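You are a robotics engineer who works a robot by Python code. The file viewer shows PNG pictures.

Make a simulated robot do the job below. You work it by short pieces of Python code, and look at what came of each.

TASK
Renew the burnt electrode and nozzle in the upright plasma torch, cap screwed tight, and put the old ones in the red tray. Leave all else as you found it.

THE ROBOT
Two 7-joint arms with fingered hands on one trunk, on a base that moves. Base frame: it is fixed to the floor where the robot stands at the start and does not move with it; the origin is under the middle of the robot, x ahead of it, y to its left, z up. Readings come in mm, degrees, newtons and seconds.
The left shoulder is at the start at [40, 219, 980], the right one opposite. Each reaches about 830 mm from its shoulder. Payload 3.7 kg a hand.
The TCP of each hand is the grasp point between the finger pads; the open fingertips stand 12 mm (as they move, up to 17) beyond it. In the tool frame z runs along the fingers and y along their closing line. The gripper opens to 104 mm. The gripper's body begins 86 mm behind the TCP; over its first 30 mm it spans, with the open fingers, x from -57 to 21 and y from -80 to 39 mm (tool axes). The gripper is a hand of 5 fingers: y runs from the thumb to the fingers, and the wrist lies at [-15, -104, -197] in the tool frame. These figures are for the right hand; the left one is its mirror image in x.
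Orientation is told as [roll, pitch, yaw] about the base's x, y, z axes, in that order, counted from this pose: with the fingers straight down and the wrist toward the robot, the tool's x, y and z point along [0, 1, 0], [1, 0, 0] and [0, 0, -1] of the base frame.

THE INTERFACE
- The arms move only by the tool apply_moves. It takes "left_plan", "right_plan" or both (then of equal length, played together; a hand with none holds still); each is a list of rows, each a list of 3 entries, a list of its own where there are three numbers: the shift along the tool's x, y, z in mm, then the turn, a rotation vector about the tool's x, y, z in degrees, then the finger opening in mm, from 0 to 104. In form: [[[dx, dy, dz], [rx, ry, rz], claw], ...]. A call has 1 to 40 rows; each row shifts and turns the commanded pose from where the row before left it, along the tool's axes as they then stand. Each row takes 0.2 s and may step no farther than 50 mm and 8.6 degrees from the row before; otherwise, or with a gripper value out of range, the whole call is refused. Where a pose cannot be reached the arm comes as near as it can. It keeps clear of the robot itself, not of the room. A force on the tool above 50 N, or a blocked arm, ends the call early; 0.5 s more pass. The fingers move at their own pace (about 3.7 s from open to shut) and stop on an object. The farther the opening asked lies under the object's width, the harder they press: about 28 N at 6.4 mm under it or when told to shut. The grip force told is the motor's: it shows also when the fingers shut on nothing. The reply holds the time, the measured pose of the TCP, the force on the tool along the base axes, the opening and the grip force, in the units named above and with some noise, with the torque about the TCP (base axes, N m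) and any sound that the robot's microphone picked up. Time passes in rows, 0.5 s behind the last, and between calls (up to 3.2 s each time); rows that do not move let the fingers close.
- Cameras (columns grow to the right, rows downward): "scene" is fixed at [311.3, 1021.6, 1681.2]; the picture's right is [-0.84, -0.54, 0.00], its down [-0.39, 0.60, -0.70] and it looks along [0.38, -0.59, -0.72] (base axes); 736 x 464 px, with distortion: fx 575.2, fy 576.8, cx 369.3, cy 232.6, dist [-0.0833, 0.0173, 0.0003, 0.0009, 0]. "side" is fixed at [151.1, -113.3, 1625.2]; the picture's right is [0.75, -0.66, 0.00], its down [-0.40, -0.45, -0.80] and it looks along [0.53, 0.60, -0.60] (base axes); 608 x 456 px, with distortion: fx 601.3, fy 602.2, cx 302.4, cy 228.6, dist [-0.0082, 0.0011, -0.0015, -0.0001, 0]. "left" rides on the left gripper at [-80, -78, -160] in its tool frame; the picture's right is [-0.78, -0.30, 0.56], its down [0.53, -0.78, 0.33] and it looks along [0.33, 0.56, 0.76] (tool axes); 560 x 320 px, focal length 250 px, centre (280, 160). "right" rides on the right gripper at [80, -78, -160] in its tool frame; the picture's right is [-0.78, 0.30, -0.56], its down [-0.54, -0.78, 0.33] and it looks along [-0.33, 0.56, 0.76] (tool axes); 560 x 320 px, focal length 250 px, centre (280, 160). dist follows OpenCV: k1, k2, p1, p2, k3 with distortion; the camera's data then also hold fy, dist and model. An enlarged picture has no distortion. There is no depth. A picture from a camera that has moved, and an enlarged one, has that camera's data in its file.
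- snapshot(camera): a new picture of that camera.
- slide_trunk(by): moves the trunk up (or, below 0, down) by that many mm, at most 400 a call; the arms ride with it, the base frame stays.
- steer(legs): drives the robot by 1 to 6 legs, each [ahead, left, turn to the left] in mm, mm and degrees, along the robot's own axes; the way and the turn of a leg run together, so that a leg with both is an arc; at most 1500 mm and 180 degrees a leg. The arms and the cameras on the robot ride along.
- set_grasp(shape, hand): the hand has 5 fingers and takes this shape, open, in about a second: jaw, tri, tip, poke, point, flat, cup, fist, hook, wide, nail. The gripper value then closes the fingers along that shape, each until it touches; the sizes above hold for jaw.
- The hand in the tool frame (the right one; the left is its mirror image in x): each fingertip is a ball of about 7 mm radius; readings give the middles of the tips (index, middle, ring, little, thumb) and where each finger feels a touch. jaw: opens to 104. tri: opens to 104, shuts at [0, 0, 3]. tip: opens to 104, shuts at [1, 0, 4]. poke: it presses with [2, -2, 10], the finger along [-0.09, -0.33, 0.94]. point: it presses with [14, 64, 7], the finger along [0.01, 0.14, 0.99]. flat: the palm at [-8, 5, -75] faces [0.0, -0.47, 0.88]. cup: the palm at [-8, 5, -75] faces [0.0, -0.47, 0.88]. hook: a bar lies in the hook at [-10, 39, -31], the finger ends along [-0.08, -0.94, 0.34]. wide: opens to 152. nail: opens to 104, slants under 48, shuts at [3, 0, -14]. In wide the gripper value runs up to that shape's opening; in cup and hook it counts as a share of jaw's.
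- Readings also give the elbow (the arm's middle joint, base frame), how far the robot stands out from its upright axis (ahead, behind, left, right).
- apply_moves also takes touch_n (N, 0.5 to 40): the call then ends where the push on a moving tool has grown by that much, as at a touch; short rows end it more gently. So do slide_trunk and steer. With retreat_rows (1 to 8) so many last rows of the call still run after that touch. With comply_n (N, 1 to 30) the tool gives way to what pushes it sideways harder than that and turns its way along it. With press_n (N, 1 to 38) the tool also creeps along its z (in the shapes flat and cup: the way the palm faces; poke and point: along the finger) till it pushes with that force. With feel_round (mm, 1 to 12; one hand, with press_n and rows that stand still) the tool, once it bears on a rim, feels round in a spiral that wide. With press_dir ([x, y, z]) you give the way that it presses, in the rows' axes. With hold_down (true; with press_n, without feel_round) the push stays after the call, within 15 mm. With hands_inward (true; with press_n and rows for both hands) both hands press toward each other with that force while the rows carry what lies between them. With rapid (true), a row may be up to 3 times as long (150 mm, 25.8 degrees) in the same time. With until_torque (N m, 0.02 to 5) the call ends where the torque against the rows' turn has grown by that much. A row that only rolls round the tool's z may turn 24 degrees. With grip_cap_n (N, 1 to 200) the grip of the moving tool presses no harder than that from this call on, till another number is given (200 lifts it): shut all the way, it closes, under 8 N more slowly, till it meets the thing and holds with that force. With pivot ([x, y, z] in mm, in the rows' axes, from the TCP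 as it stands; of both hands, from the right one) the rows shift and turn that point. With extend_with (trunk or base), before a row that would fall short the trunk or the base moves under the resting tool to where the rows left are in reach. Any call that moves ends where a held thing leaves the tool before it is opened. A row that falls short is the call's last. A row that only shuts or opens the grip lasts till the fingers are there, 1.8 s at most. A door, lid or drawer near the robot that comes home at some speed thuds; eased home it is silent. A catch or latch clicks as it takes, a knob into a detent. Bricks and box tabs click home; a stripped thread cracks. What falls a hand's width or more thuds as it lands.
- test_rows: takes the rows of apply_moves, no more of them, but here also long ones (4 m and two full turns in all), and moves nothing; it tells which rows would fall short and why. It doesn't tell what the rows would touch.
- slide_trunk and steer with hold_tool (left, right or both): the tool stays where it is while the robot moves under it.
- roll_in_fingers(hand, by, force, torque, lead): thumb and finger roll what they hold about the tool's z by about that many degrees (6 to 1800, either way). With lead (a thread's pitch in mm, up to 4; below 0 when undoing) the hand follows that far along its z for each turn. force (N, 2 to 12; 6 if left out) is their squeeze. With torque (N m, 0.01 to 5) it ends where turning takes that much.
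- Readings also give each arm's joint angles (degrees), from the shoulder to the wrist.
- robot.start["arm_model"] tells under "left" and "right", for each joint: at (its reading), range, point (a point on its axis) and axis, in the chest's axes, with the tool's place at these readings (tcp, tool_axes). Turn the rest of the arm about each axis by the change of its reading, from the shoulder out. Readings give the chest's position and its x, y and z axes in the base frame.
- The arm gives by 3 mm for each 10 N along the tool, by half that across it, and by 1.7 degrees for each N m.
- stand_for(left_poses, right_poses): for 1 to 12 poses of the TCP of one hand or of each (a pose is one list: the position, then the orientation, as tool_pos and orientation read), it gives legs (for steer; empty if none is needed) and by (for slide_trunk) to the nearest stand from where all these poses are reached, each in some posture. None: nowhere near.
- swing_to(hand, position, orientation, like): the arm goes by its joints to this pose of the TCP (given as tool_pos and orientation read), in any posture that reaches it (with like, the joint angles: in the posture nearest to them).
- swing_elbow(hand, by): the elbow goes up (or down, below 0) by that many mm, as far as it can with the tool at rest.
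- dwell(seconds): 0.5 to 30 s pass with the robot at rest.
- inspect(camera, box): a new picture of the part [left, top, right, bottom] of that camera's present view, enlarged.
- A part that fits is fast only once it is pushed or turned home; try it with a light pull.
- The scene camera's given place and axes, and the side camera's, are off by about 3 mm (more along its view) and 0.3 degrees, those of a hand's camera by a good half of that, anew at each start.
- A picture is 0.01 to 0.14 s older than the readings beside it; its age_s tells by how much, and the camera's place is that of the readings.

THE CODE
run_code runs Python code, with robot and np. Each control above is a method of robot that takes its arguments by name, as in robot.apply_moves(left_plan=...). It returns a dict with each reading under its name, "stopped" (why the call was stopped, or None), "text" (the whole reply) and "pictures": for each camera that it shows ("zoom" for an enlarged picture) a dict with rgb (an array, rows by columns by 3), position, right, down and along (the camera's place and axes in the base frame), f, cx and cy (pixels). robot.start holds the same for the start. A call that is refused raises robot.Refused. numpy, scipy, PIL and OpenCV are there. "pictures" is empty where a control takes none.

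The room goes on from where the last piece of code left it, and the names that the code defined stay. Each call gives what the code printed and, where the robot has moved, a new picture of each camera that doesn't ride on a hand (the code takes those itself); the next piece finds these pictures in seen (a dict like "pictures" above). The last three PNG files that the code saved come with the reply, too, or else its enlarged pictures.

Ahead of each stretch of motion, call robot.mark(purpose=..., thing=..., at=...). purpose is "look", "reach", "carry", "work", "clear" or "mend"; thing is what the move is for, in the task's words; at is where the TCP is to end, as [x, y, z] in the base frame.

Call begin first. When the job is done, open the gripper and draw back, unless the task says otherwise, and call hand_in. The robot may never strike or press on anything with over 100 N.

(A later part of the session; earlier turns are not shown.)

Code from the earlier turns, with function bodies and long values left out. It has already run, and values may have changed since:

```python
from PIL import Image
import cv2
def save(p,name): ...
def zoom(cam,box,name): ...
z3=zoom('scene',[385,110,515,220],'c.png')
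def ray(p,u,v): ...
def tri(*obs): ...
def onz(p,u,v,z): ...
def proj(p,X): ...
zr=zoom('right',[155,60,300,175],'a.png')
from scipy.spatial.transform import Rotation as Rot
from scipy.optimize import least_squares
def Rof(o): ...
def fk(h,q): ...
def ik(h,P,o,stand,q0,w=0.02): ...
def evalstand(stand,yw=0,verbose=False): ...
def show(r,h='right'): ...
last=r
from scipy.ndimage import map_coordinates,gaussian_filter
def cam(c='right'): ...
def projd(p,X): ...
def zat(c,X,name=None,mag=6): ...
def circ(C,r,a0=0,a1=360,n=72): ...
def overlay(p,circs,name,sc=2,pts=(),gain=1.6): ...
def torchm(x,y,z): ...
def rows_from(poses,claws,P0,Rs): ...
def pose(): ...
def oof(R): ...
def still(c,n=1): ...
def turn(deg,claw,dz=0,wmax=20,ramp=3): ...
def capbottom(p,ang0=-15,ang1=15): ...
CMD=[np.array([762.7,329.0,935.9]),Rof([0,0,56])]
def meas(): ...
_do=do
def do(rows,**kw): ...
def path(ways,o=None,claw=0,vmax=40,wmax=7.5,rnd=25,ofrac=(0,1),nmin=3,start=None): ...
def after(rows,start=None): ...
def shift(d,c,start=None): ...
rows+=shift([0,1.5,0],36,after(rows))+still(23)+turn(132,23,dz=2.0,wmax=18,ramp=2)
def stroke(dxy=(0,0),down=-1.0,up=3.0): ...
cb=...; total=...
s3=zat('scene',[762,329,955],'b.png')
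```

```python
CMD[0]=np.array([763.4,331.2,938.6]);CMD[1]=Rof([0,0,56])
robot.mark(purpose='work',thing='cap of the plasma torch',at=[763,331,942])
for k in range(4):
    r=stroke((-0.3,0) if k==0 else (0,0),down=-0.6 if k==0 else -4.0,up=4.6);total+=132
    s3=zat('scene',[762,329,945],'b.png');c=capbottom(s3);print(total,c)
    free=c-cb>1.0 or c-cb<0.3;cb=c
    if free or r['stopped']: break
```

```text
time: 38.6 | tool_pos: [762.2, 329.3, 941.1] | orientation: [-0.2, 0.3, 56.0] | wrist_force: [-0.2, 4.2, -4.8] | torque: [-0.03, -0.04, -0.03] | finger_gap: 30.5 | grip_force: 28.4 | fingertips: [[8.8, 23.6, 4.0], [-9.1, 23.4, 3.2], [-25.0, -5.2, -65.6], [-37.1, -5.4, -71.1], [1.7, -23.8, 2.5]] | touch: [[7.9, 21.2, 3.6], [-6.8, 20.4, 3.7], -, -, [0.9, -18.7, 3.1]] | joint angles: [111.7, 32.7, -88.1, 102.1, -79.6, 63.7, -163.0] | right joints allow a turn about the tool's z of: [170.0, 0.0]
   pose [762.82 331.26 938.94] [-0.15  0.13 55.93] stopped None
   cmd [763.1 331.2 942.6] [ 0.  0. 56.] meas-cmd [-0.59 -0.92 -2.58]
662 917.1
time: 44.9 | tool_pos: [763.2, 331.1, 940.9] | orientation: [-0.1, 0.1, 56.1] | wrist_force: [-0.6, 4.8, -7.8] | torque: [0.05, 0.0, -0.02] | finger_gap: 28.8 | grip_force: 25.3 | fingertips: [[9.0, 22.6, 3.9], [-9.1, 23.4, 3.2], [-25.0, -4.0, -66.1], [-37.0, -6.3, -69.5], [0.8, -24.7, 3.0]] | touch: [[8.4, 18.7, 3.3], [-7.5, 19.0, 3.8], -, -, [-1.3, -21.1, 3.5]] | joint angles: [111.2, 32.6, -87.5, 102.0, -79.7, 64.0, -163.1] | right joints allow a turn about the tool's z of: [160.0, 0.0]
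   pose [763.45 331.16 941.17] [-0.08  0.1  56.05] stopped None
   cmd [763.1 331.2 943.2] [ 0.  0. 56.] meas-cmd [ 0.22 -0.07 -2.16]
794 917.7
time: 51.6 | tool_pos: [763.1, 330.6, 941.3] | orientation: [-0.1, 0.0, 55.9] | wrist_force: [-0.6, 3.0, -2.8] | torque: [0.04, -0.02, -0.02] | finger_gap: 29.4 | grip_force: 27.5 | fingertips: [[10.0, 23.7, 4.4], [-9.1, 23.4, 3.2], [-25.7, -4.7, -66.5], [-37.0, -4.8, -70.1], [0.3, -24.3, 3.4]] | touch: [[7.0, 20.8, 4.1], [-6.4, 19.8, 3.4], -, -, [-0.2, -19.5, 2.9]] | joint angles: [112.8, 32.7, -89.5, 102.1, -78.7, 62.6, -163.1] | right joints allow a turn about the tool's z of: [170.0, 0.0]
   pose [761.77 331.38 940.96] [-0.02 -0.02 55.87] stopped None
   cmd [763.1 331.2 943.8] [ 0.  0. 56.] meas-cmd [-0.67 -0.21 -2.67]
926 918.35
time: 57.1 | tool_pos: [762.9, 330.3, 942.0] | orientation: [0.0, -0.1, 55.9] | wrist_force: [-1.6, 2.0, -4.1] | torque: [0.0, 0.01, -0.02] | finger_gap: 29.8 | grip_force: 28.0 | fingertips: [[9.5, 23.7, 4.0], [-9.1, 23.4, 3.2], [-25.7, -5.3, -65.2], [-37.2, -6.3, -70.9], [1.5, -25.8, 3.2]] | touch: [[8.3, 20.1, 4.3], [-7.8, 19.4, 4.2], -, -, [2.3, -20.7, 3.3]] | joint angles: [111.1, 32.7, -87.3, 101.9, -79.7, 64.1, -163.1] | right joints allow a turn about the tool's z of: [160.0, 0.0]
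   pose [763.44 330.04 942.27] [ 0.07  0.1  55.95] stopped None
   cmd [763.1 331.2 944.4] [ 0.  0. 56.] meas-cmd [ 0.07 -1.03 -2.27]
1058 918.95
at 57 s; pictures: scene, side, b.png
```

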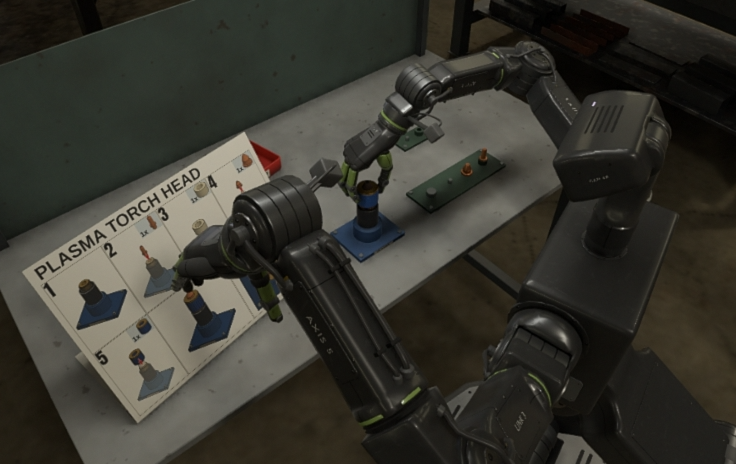

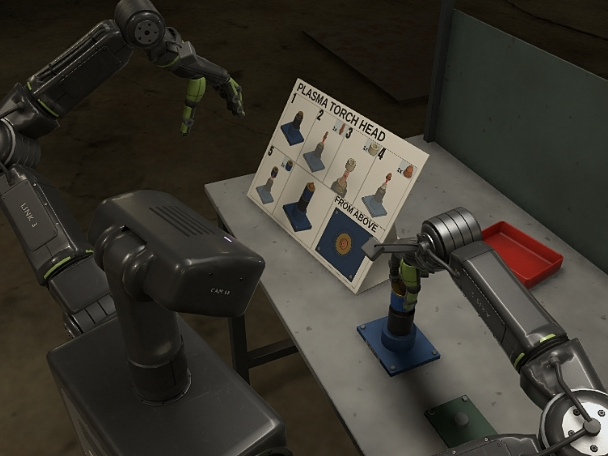

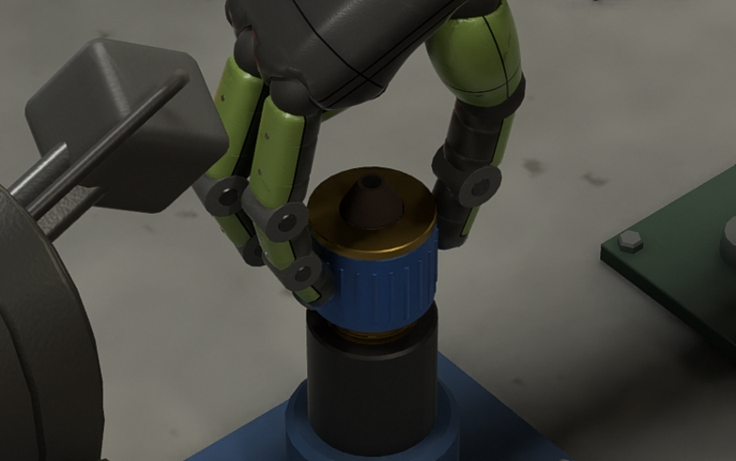

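```python
for k in range(3):
    r=stroke((-0.3,0.5) if k==0 else (0,0),down=-4.0,up=4.6);total+=132
    s3=zat('scene',[762,329,945],'b.png');c=capbottom(s3);print(total,c)
    free=c-cb>0.85 or c-cb<0.4;cb=c
    if free or r['stopped']: break
d3=zat('side',[762,329,945],'a.png')
```

```text
time: 63.0 | tool_pos: [761.5, 329.7, 945.3] | orientation: [0.2, 0.1, 56.0] | wrist_force: [-0.1, -0.3, 0.0] | torque: [0.01, 0.03, -0.01] | finger_gap: 28.8 | grip_force: 25.7 | fingertips: [[9.7, 21.9, 3.5], [-9.1, 23.4, 3.2], [-24.8, -4.1, -65.4], [-36.5, -6.0, -69.9], [0.7, -26.0, 2.4]] | touch: [[7.0, 18.5, 4.2], [-7.5, 19.3, 4.1], -, -, [-1.7, -21.5, 3.3]] | joint angles: [111.7, 32.5, -87.3, 101.5, -78.9, 64.3, -163.3] | right joints allow a turn about the tool's z of: [160.0, 0.0]
   pose [761.82 330.65 946.23] [ 0.24  0.1  56.03] stopped None
   cmd [762.8 331.7 945. ] [ 0.  0. 56.] meas-cmd [-1.14 -1.52  0.77]
1190 925.1
at 63 s; pictures: scene, side, b.png, a.png
```

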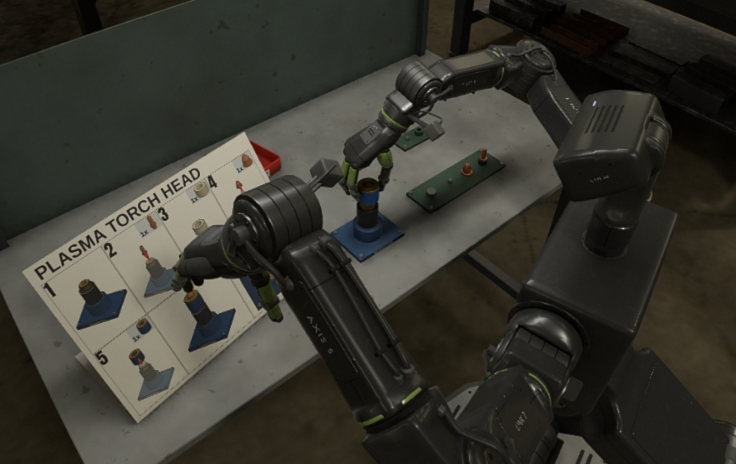

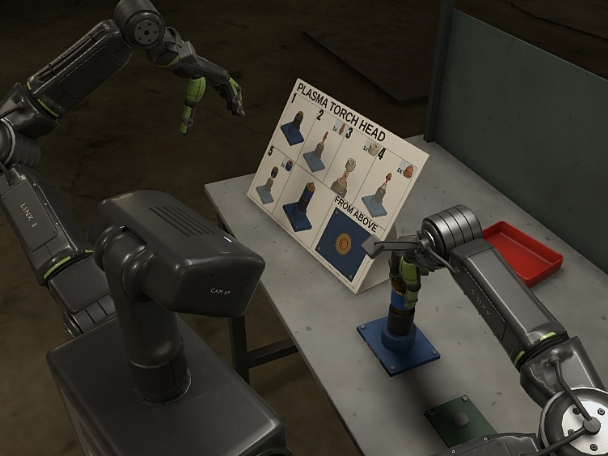

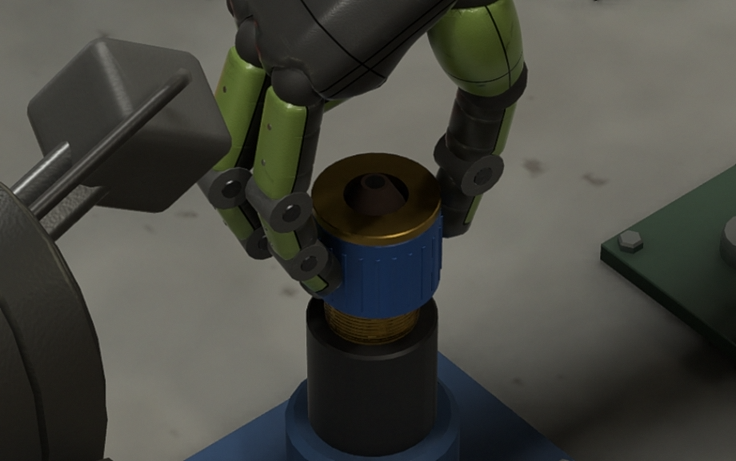

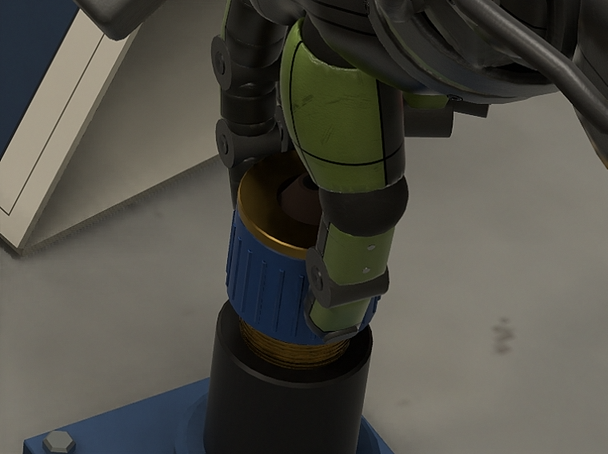

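```python
print(tri((z3,288,340),(zr,196,72)),tri((z3,367,292),(zr,250,133)))
robot.mark(purpose='carry',thing='cap of the plasma torch',at=[706,153,851])
rows=shift([0.7,0.6,3],23)
rows+=shift([0,0,6],23)+shift([0,0,10],23)+shift([0,0,14],23)
rows+=path([[763.5,332.3,1025],[706,153,1000],[706,153,940]],[0,0,15],claw=23,start=after(rows),rnd=[25,30],ofrac=(0.1,1))
print(robot.test_rows(right_plan=rows)['text'])
r=do(rows)
s4=zat('scene',[762,329,935],'b.png');h4=zat('right',[706,153,860],'a.png',mag=3);s5=zat('scene',[706,153,875],'c.png')
```

```text
(array([706.8, 153.2, 838.6]), [0.56, 0.56]) (array([688.8,  97.1, 839.2]), [0.94, 0.94])
every row is in reach
right fingertips at the last pose, as now bent (base frame): [[723.0, 166.0, 937.0], [729.0, 149.0, 937.0], [707.0, 127.0, 1007.0], [708.0, 115.0, 1011.0], [679.0, 145.0, 938.0]]
time: 66.9 | tool_pos: [706.3, 150.0, 940.8] | orientation: [0.0, 0.2, 14.7] | wrist_force: [-0.2, 0.2, -1.6] | torque: [0.0, 0.01, -0.01] | finger_gap: 28.8 | grip_force: 25.7 | fingertips: [[9.7, 21.9, 3.5], [-9.1, 23.4, 3.2], [-24.8, -4.1, -65.4], [-36.5, -6.0, -69.9], [0.7, -26.0, 2.4]] | touch: [[6.6, 18.7, 3.7], [-7.3, 18.6, 4.0], -, -, [-1.0, -21.7, 2.9]] | joint angles: [122.6, 62.0, -92.0, 127.7, -90.6, 79.0, -126.5] | right joints allow a turn about the tool's z of: [320.0, -30.0]
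   pose [706.01 149.32 941.37] [-0.02  0.12 14.67] stopped None
   cmd [706. 153. 940.] [ 0.  0. 15.] meas-cmd [ 0.16 -3.34  1.09]
at 67 s; pictures: scene, side, b.png, a.png, c.png
```

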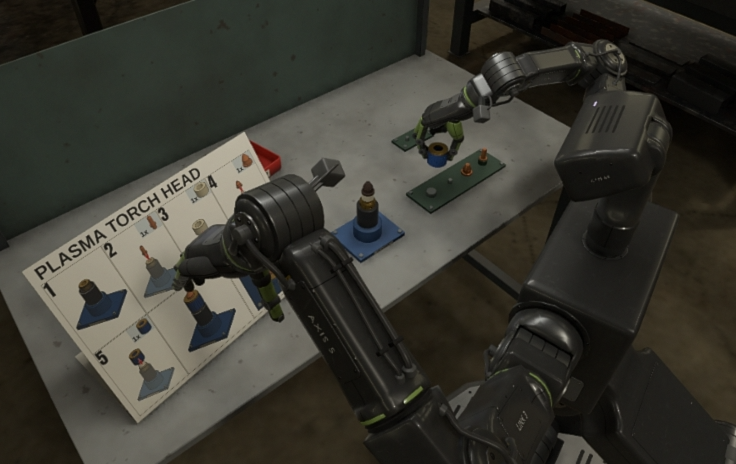

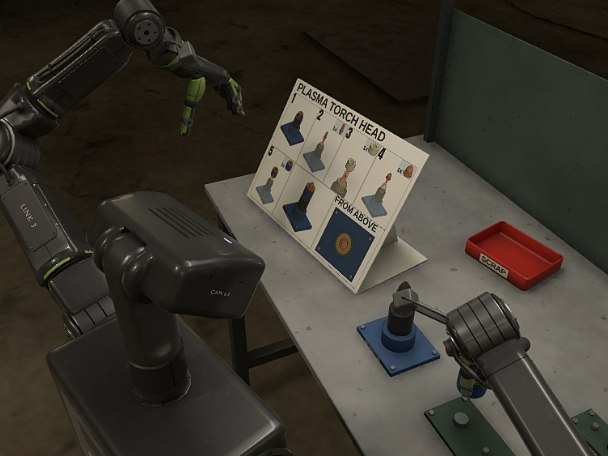

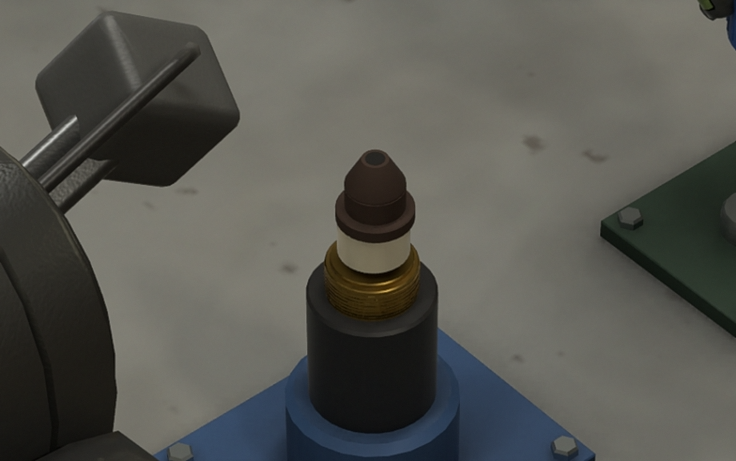

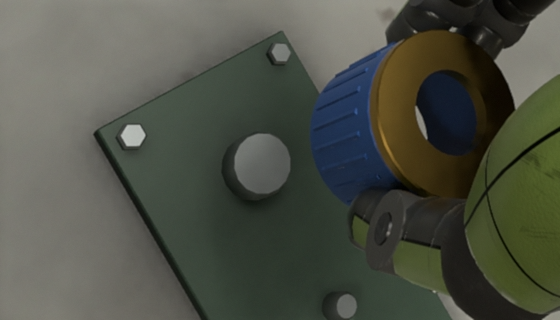

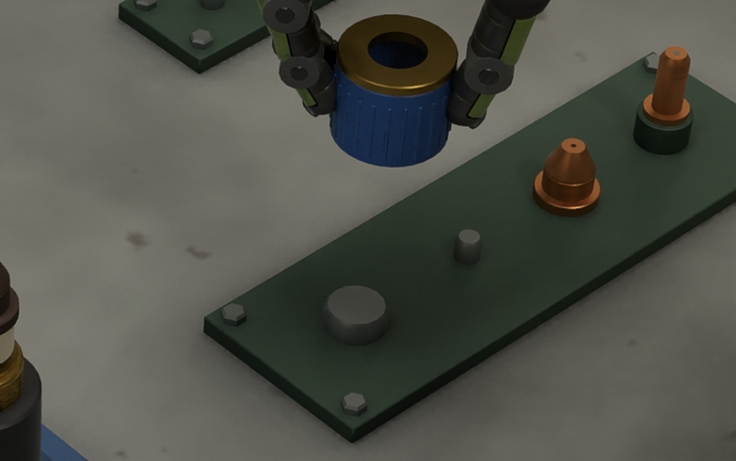

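```python
def edges(p,C,r,a0=0,a1=360,k=6,n=90,sig=1.0,thr=0.5):
    im=np.stack([gaussian_filter(np.sqrt(p['rgb'][...,c].astype(float))*12,sig) for c in range(3)],-1)
    X=circ(C,r,a0,a1,n);uv=proj(p,X);t=proj(p,circ(C,r,a0+.5,a1+.5,n))-uv;t/=np.linalg.norm(t,axis=1)[:,None];nn=np.c_[t[:,1],-t[:,0]]
    s=np.arange(-k,k+.01,0.2);out=[]
    for q,m in zip(uv,nn):
        pts=q+s[:,None]*m
        pr=np.stack([map_coordinates(im[...,c],[pts[:,1],pts[:,0]],order=1) for c in range(3)],-1)
        g=gaussian_filter(np.linalg.norm(np.gradient(pr,axis=0),axis=1)*5,3);i=np.argmax(g)
        if 0<i<len(s)-1 and g[i]>thr: out.append(pts[i])
    return np.array(out)
def fitc(p,C,r,a0=0,a1=360,k=6,fixr=False,it=3):
    """circle in the plane z=C[2]; angles count from the direction toward the camera"""
    C=np.array(C,float);d=p['position']-C;az=np.degrees(np.arctan2(d[1],d[0]))
    for j in range(it):
        E=edges(p,C,r,a0+az,a1+az,k=max(2.5,k/(j+1)));Q=np.array([onz(p,u,v,C[2])[:2] for u,v in E])
        f=lambda x:np.linalg.norm(Q-x[:2],axis=1)-(r if fixr else x[2])
        s=least_squares(f,[C[0],C[1],r],loss='cauchy',f_scale=0.12);C[:2]=s.x[:2];r=r if fixr else s.x[2]
    return C,r,float(np.median(abs(s.fun)))
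def tri2(*pc):  # (picture, 3D point on its ray)
    return tri(*[(p,*proj(p,C)) for p,C in pc])
np.set_printoptions(precision=2,suppress=True)
a=fitc(h4,onz(h4,262,163,839),11);b=fitc(s5,onz(s5,356,305,839),11)
d5=zat('side',[706,153,860]);c=fitc(d5,[706,151,839],11,k=10)
print('peg',a,b,c,tri2((h4,a[0]),(s5,b[0])),tri2((d5,c[0]),(s5,b[0])),tri2((d5,c[0]),(h4,a[0])))
e=fitc(h4,onz(h4,445,112,953),10.5);f=fitc(s5,onz(s5,398,50,953),10.5)
print('cap',e,f,tri2((h4,e[0]),(s5,f[0])),pose()[0])
overlay(h4,[a[:2],e[:2],(e[0],20.5),(e[0]-[0,0,34],21)],'a.png');overlay(s5,[b[:2],f[:2],(f[0]-[0,0,34],21)],'b.png');overlay(d5,[c[:2]],'c.png',sc=1)
```

```text
peg (array([709.11, 152.69, 839.  ]), np.float64(10.75847756441983), 0.05803027701932617) (array([707.35, 152.82, 839.  ]), np.float64(10.726064002202229), 0.06034870767429723) (array([705.87, 148.87, 839.  ]), np.float64(10.673917029858169), 0.053461167400146614) (array([708.28, 152.64, 838.96]), [0.81, 0.81]) (array([708.46, 149.9 , 835.9 ]), [0.34, 0.34]) (array([711.67, 151.29, 831.32]), [0.37, 0.37])
cap (array([707.93, 147.66, 953.  ]), np.float64(10.629046393277834), 0.05175538125425039) (array([704.81, 146.06, 953.  ]), np.float64(10.366805444443777), 0.021929940511629553) (array([704.18, 149.51, 956.63]), [1.17, 1.17]) [706.01 149.32 941.37]
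at 67 s; pictures: a.png, b.png, c.png
```

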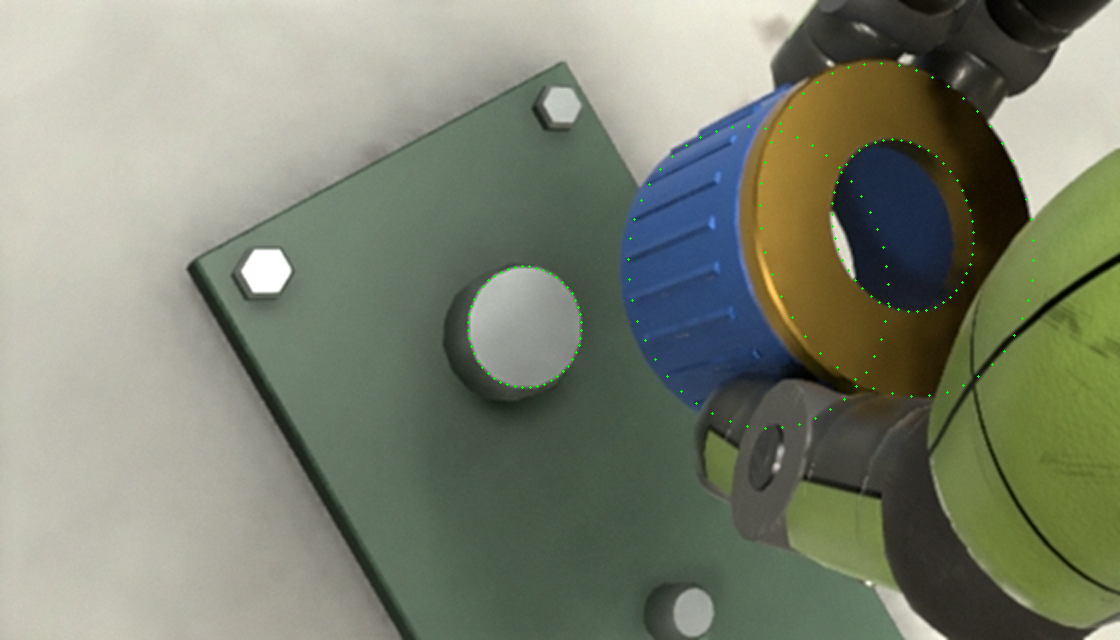

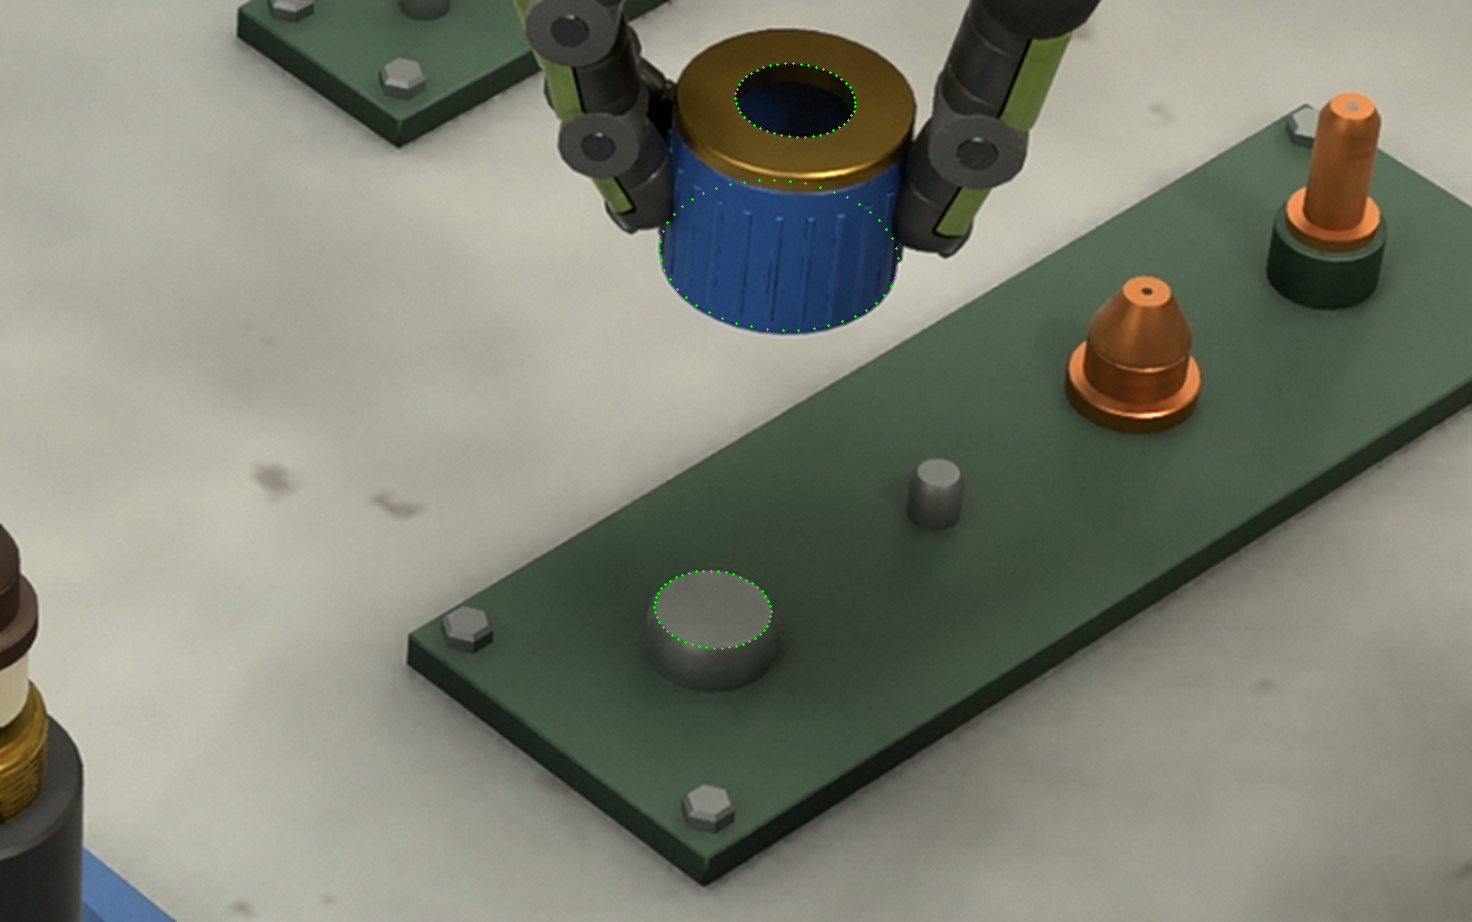

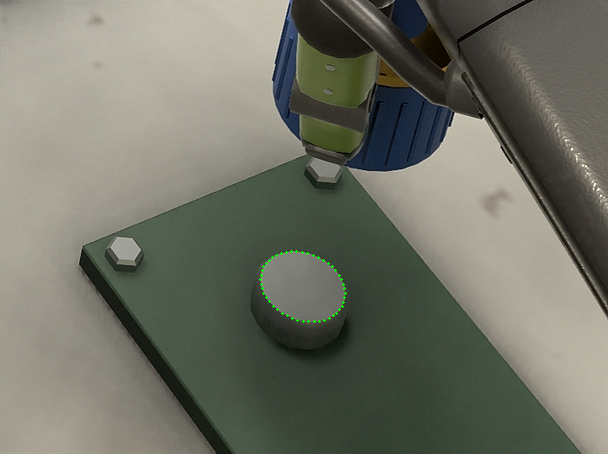

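```python
def touchdown(depth,claw,n=3,step=2.5,**kw):
    P0,R=CMD[0].copy(),CMD[1].copy();k=int(np.ceil(depth/step))
    r=do([[[0,0,depth/k],[0,0,0],claw]]*k,touch_n=n,**kw)
    if r['stopped']:
        z=R[:,2];CMD[0]=P0+z*((meas()[0]-P0)@z);CMD[1]=R
    return r
robot.mark(purpose='carry',thing='cap of the plasma torch',at=[710,153,847])
r=do(path([[709.6,156.2,900],[709.6,156.2,862]],None,claw=23,vmax=25))
s6=zat('scene',[706,153,860]);f=fitc(s6,[708.5,150,876.5],10.4,k=10);print(f)
overlay(s6,[f[:2],(f[0]-[0,0,34],21),([708.5,150.2,826],12)],'b.png',sc=1)
if np.linalg.norm(f[0][:2]-[708.5,150.2])<2.2:
    r=touchdown(21,23,n=4,step=3)
    s6=zat('scene',[706,153,860],'c.png')
```

```text
time: 68.6 | tool_pos: [706.8, 155.5, 863.8] | orientation: [0.0, 0.2, 14.7] | wrist_force: [-0.8, -0.6, -0.5] | torque: [-0.01, 0.0, 0.04] | finger_gap: 28.8 | grip_force: 25.9 | fingertips: [[9.7, 21.9, 3.5], [-9.1, 23.4, 3.2], [-24.8, -4.1, -65.4], [-36.5, -6.0, -69.9], [-0.6, -25.9, 3.6]] | touch: [[7.0, 18.1, 3.8], [-8.1, 18.6, 4.1], -, -, [-0.8, -21.5, 3.1]] | joint angles: [114.7, 63.5, -98.8, 134.0, -104.2, 71.7, -120.2] | right joints allow a turn about the tool's z of: [320.0, -30.0]
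   pose [708.64 155.96 863.57] [-0.04 -0.01 14.73] stopped None
   cmd [709.6 156.2 862. ] [ 0.  0. 15.] meas-cmd [-1.88 -0.47  1.69]
(array([707.12, 151.24, 876.5 ]), np.float64(10.323326817969082), 0.02268017478993123)
time: 70.5 | tool_pos: [708.5, 155.9, 848.7] | orientation: [0.0, 0.2, 14.6] | wrist_force: [0.3, -0.5, 0.5] | torque: [0.01, -0.03, -0.02] | finger_gap: 28.9 | grip_force: 25.6 | fingertips: [[9.7, 21.9, 3.5], [-9.1, 23.4, 3.2], [-24.8, -4.1, -65.4], [-36.5, -6.0, -69.9], [-0.6, -25.9, 3.6]] | touch: [[7.6, 18.3, 3.9], [-7.8, 18.7, 3.8], -, -, [-2.5, -20.2, 2.9]] | joint angles: [112.5, 63.8, -99.6, 134.9, -107.3, 70.7, -119.0] | right joints allow a turn about the tool's z of: [320.0, -30.0] | stopped in row 7 (right hand): the force on the tool changed by as much as was asked; the commanded pose now lies on the row's line, as far along as the tool got
   pose [707.68 155.41 849.62] [-0.02  0.08 14.53] stopped stopped in row 7 (right hand): the force on the tool changed by as much as was asked; the commanded pose now lies on the row's line, as far along as the tool got
   cmd [708.09 155.66 849.16] [-0.01  0.14 14.57] meas-cmd [0. 0. 0.]
at 70 s; pictures: scene, side, b.png, c.png
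```

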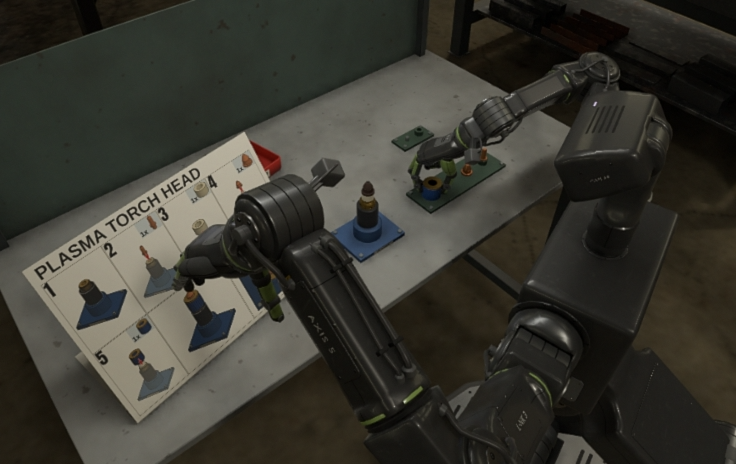

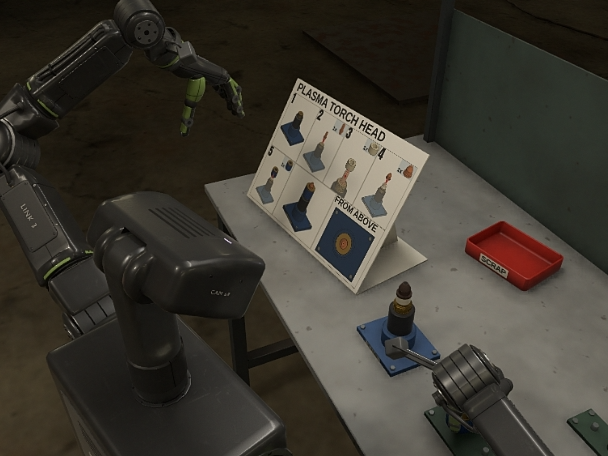

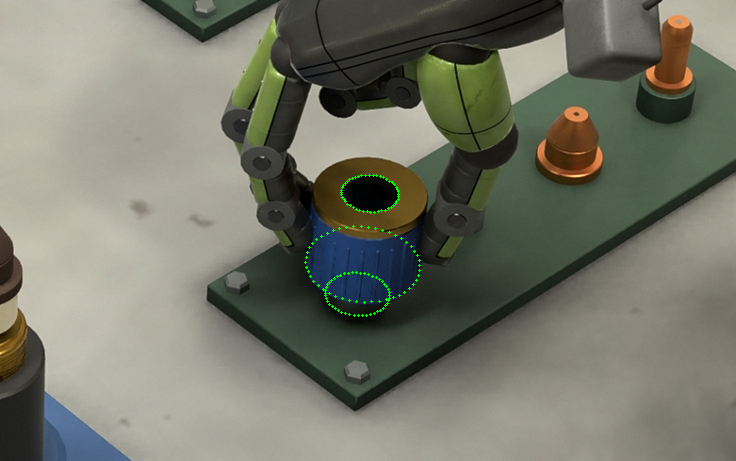

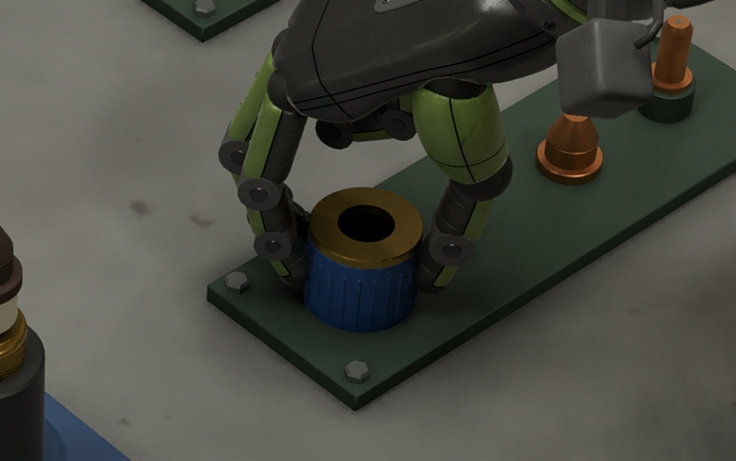

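```python
CAPPOSE=[CMD[0].copy(),CMD[1].copy()];CAPMEAS=meas()[0];print(CAPPOSE[0])
hcap_plate=zat('right',[708,155,862],mag=4);print(fitc(s6,[707,151,861],10.4,k=8))
def zbig(c,X,mag=12): return zat(c,X,mag=mag)
s7=zbig('scene',[762,327,940]);d7=zbig('side',[762,327,940])
a=fitc(s7,[761.5,326.5,964.5],3.2,k=5);b=fitc(d7,[761.5,326.5,964.5],3.2,k=5);X,_=tri2((s7,a[0]),(d7,b[0]));print(a,b,X,_)
def noz(x,y,zt): return [([x,y,zt],4.5),([x,y,zt-12],10),([x,y,zt-22],13),([x,y,zt-26],13)]
m=noz(*X)+[([761,326.5,925],12),([762,327,922],14),([762,327,909],21)]
overlay(s7,m,'a.png');overlay(d7,m,'b.png')
```

```text
[709.6  156.2  849.16]
(array([707.89, 150.13, 861.  ]), np.float64(10.327469821966714), 0.021852404466903508)
(array([761.03, 326.4 , 964.5 ]), np.float64(3.2734008821876937), 0.02514879014103366) (array([761.04, 326.28, 964.5 ]), np.float64(3.7744477544189032), 0.07696892044501524) [761.12 326.34 964.41] [0.01, 0.01]
at 70 s; pictures: a.png, b.png
```

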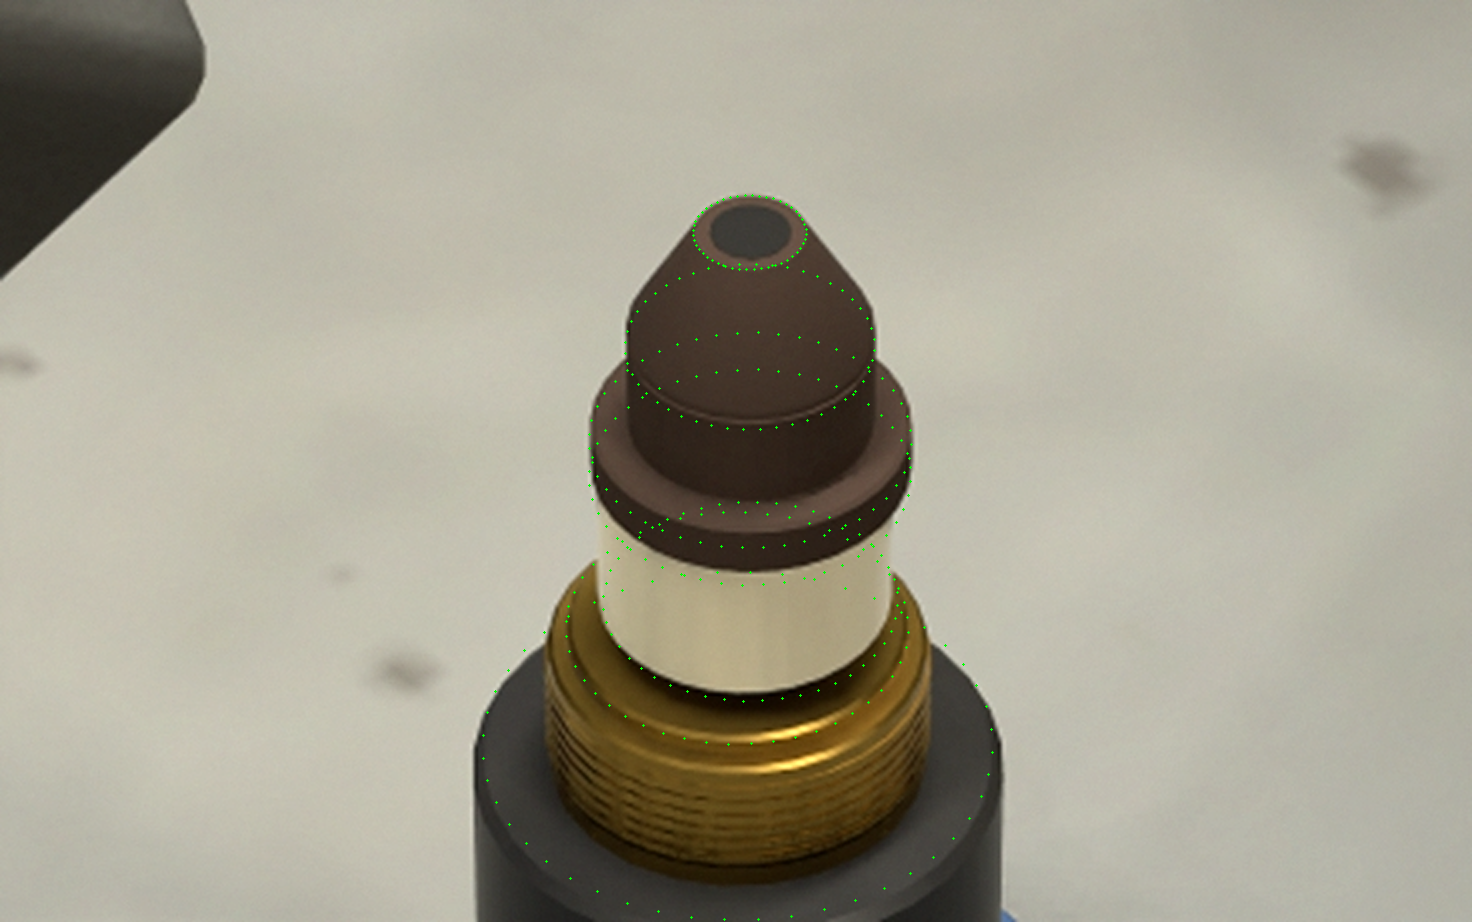

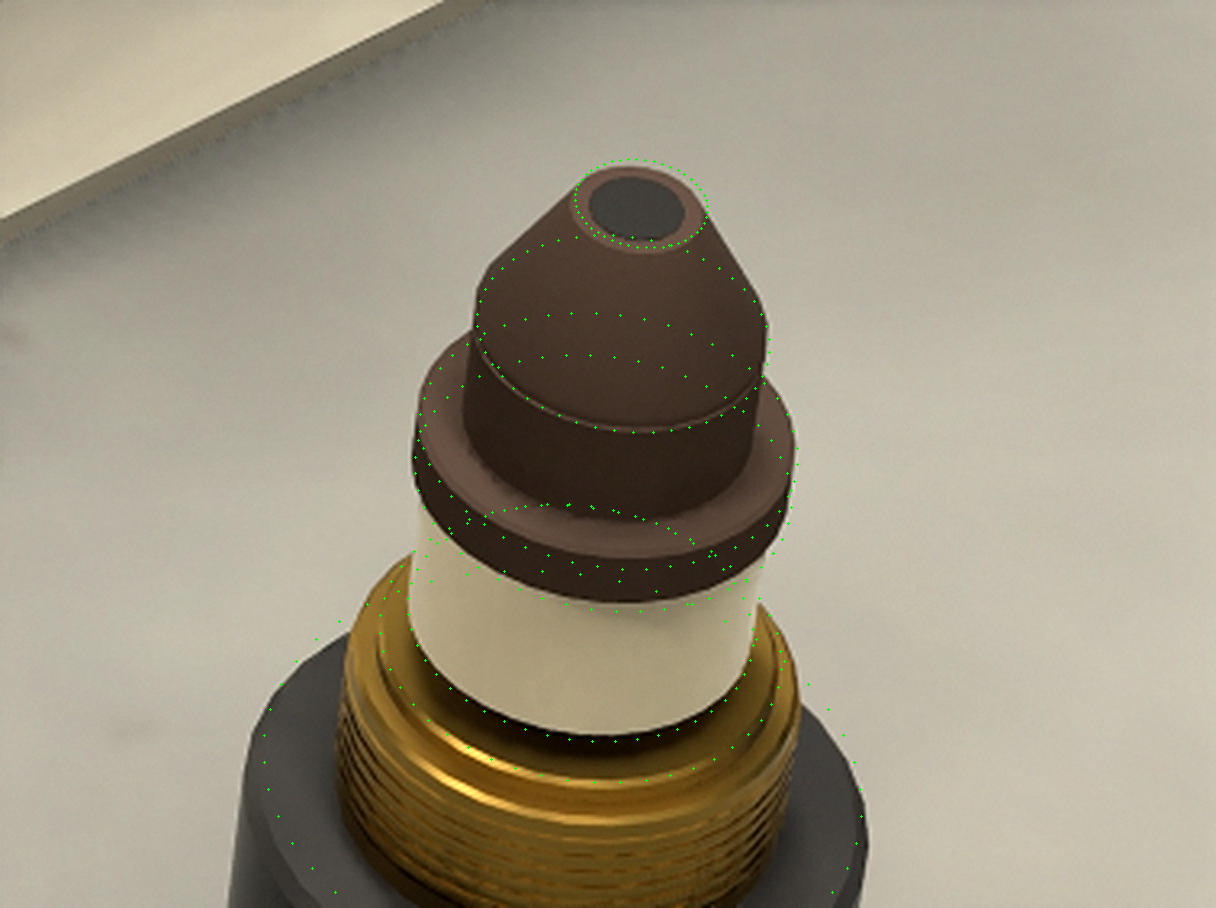

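```python
def tipsover(p,P,R,tips,name,sc=2,off=(0,0,0)):
    im=cv2.resize(np.clip(p['rgb'].astype(float)*1.8,0,255).astype(np.uint8),None,fx=sc,fy=sc,interpolation=cv2.INTER_CUBIC)
    for i in (0,1,4):
        X=P+R@np.array(tips[i])+off;u,v=proj(p,X);rad=7*p['f']/((X-p['position'])@p['along'])
        cv2.circle(im,(int(u*sc),int(v*sc)),int(rad*sc),(255,0,255),1)
    Image.fromarray(im).save(name)
tips=[[9.7, 21.9, 3.5], [-9.1, 23.4, 3.2], [-24.8, -4.1, -65.4], [-36.5, -6.0, -69.9], [0.0, -26.0, 3.0]]
Pm=np.array([706.15,149.66,941.1]);Rr=Rof([0,0.15,14.7])
tipsover(s5,Pm,Rr,tips,'a.png');tipsover(h4,np.array([706.01,149.32,941.37]),Rr,tips,'b.png');tipsover(d5,Pm,Rr,tips,'c.png')
```

```text
at 70 s; pictures: a.png, b.png, c.png
```

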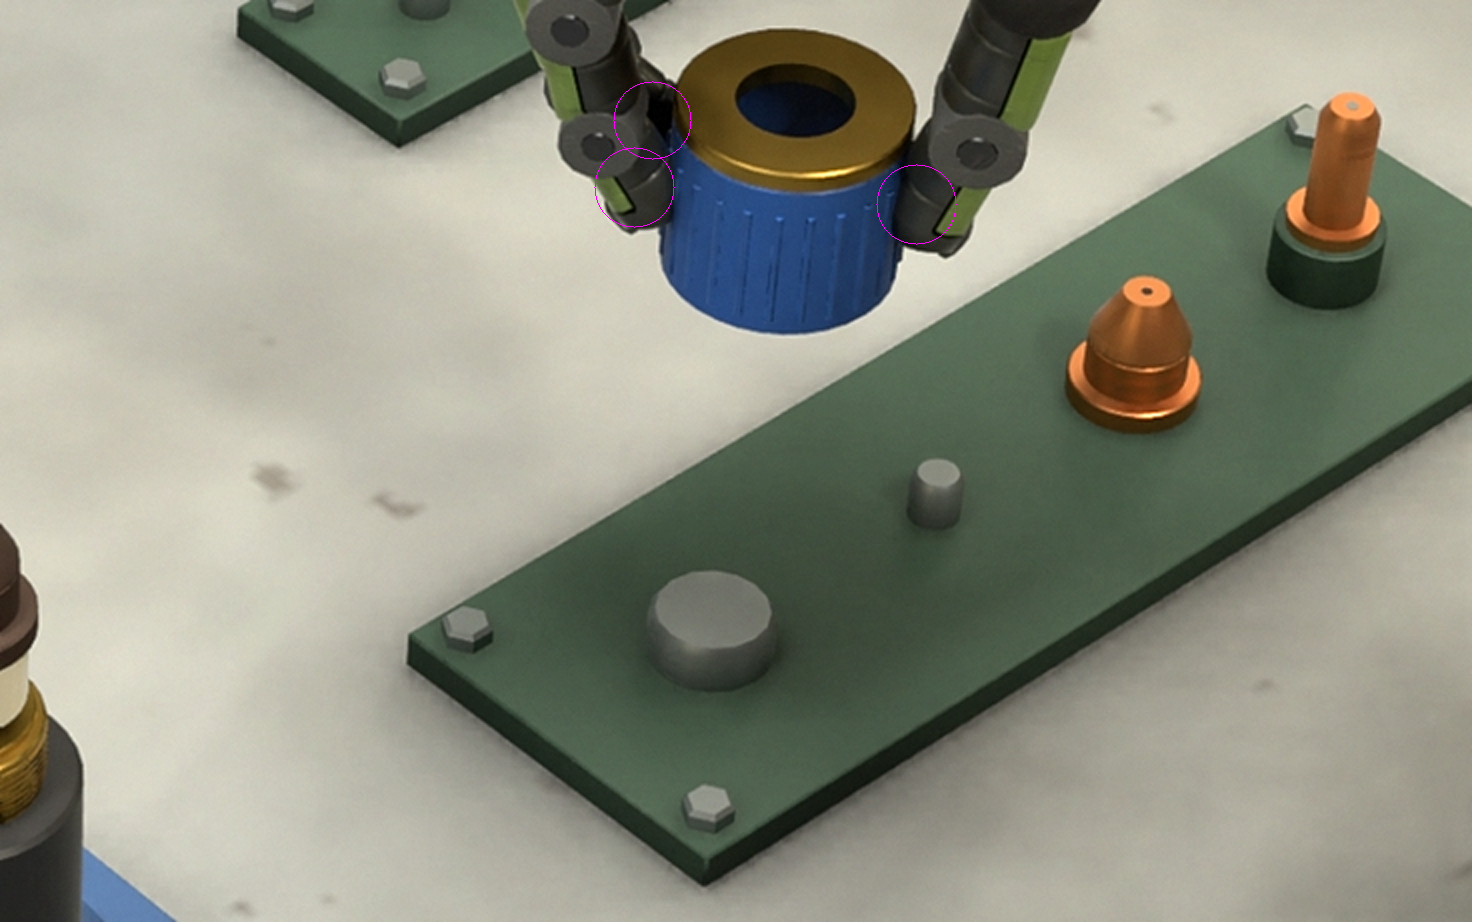

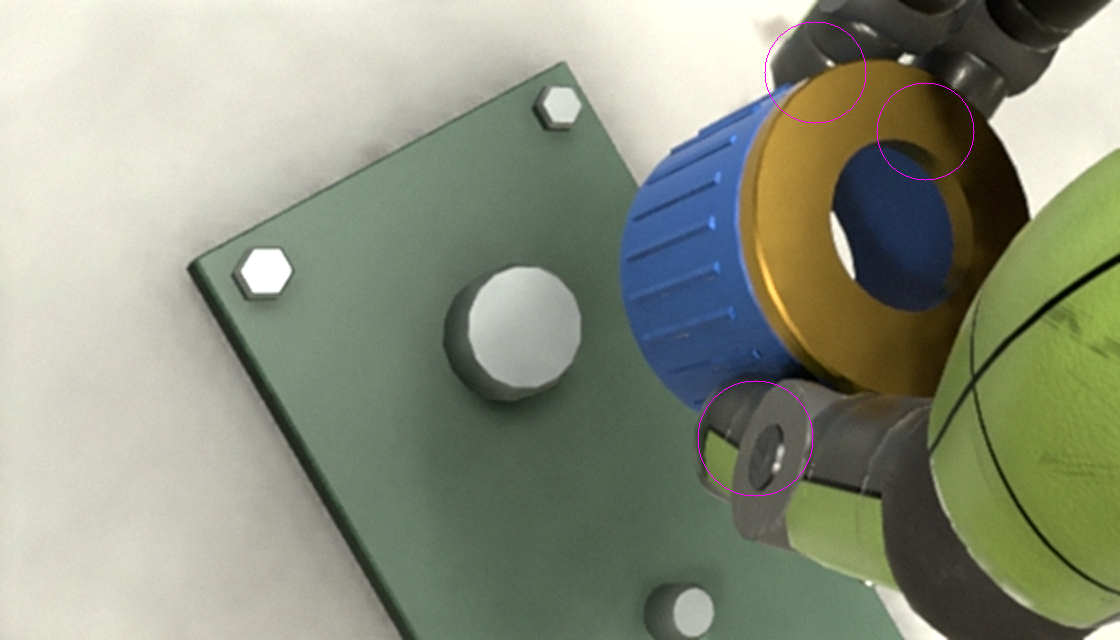

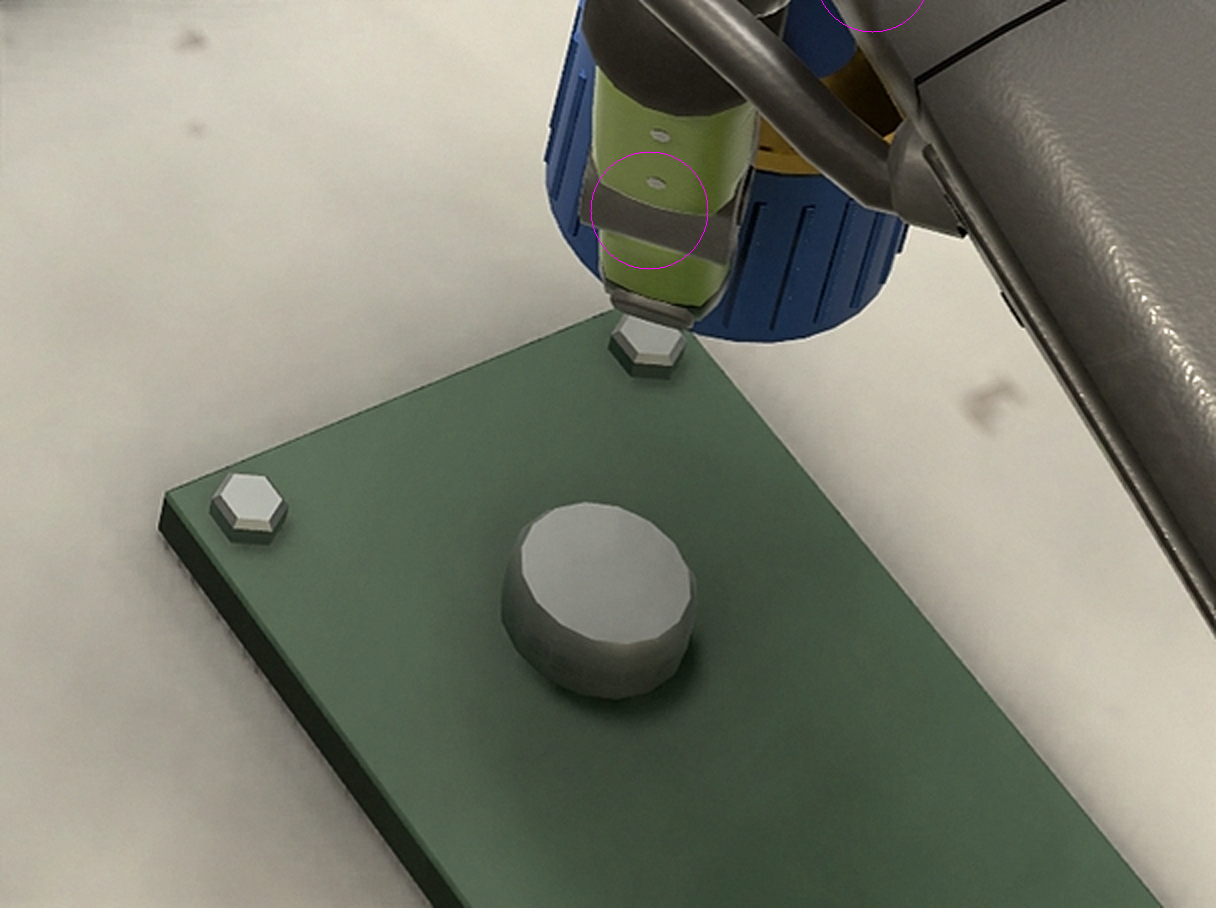

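```python
OFF=np.array([0.5,3.4,3.2])
robot.mark(purpose='clear',thing='cap of the plasma torch',at=[710,156,900])
r=do(still(40))
robot.mark(purpose='reach',thing='burnt nozzle',at=[761,330,957])
rows=path([[709.6,156.2,955],[762,330.5,1010],[762,330.5,957]],[0,0,40],claw=40,rnd=[55,25],ofrac=(0.12,0.9))
for k in range(len(rows)-7,len(rows)): rows[k][2]=30
r=do(rows)
s8=zat('scene',[762,327,950],'a.png',mag=8);h8=zat('right',[762,330,955],mag=4)
a=fitc(h8,[761.5,329.8,967.7],3.3,k=8);print(a)
overlay(h8,noz(761.5,329.8,967.7),'b.png')
```

```text
time: 71.6 | tool_pos: [708.2, 156.2, 848.3] | orientation: [0.0, 0.2, 14.7] | wrist_force: [1.4, 0.0, -0.9] | mean force: [0.04, -0.24, 0.36] | torque: [0.01, 0.03, -0.01] | finger_gap: 41.7 | grip_force: 0.0 | fingertips: [[9.0, 26.4, 3.9], [-8.9, 28.1, 4.4], [-24.8, -5.7, -61.0], [-36.1, -8.7, -65.0], [-0.8, -30.0, 2.6]] | joint angles: [112.5, 63.8, -99.7, 134.9, -107.3, 70.7, -119.0] | right joints allow a turn about the tool's z of: [320.0, -30.0]
   pose [707.39 155.75 849.26] [-0.03  0.13 14.58] stopped None
   cmd [709.6  156.2  849.16] [ 0.  0. 15.] meas-cmd [-1.8  -0.23 -0.38]
time: 74.9 | tool_pos: [762.9, 331.4, 956.5] | orientation: [0.0, 0.2, 39.9] | wrist_force: [0.7, -1.1, -0.7] | torque: [0.02, 0.07, 0.0] | finger_gap: 31.0 | grip_force: 0.1 | fingertips: [[9.2, 21.5, 4.2], [-9.1, 21.6, 4.3], [-25.5, -6.7, -55.6], [-36.7, -7.9, -61.6], [0.5, -22.7, 2.9]] | joint angles: [116.6, 30.6, -89.9, 104.1, -86.4, 67.5, -141.6] | right joints allow a turn about the tool's z of: [140.0, -20.0]
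   pose [763.22 333.31 956.64] [ 0.14  0.12 39.78] stopped None
   cmd [762.  330.5 957. ] [ 0.  0. 40.] meas-cmd [ 1.06  1.86 -0.43]
(array([761.95, 331.43, 967.7 ]), np.float64(3.776595438168571), 0.10153921198770854)
at 75 s; pictures: scene, side, a.png, b.png
```

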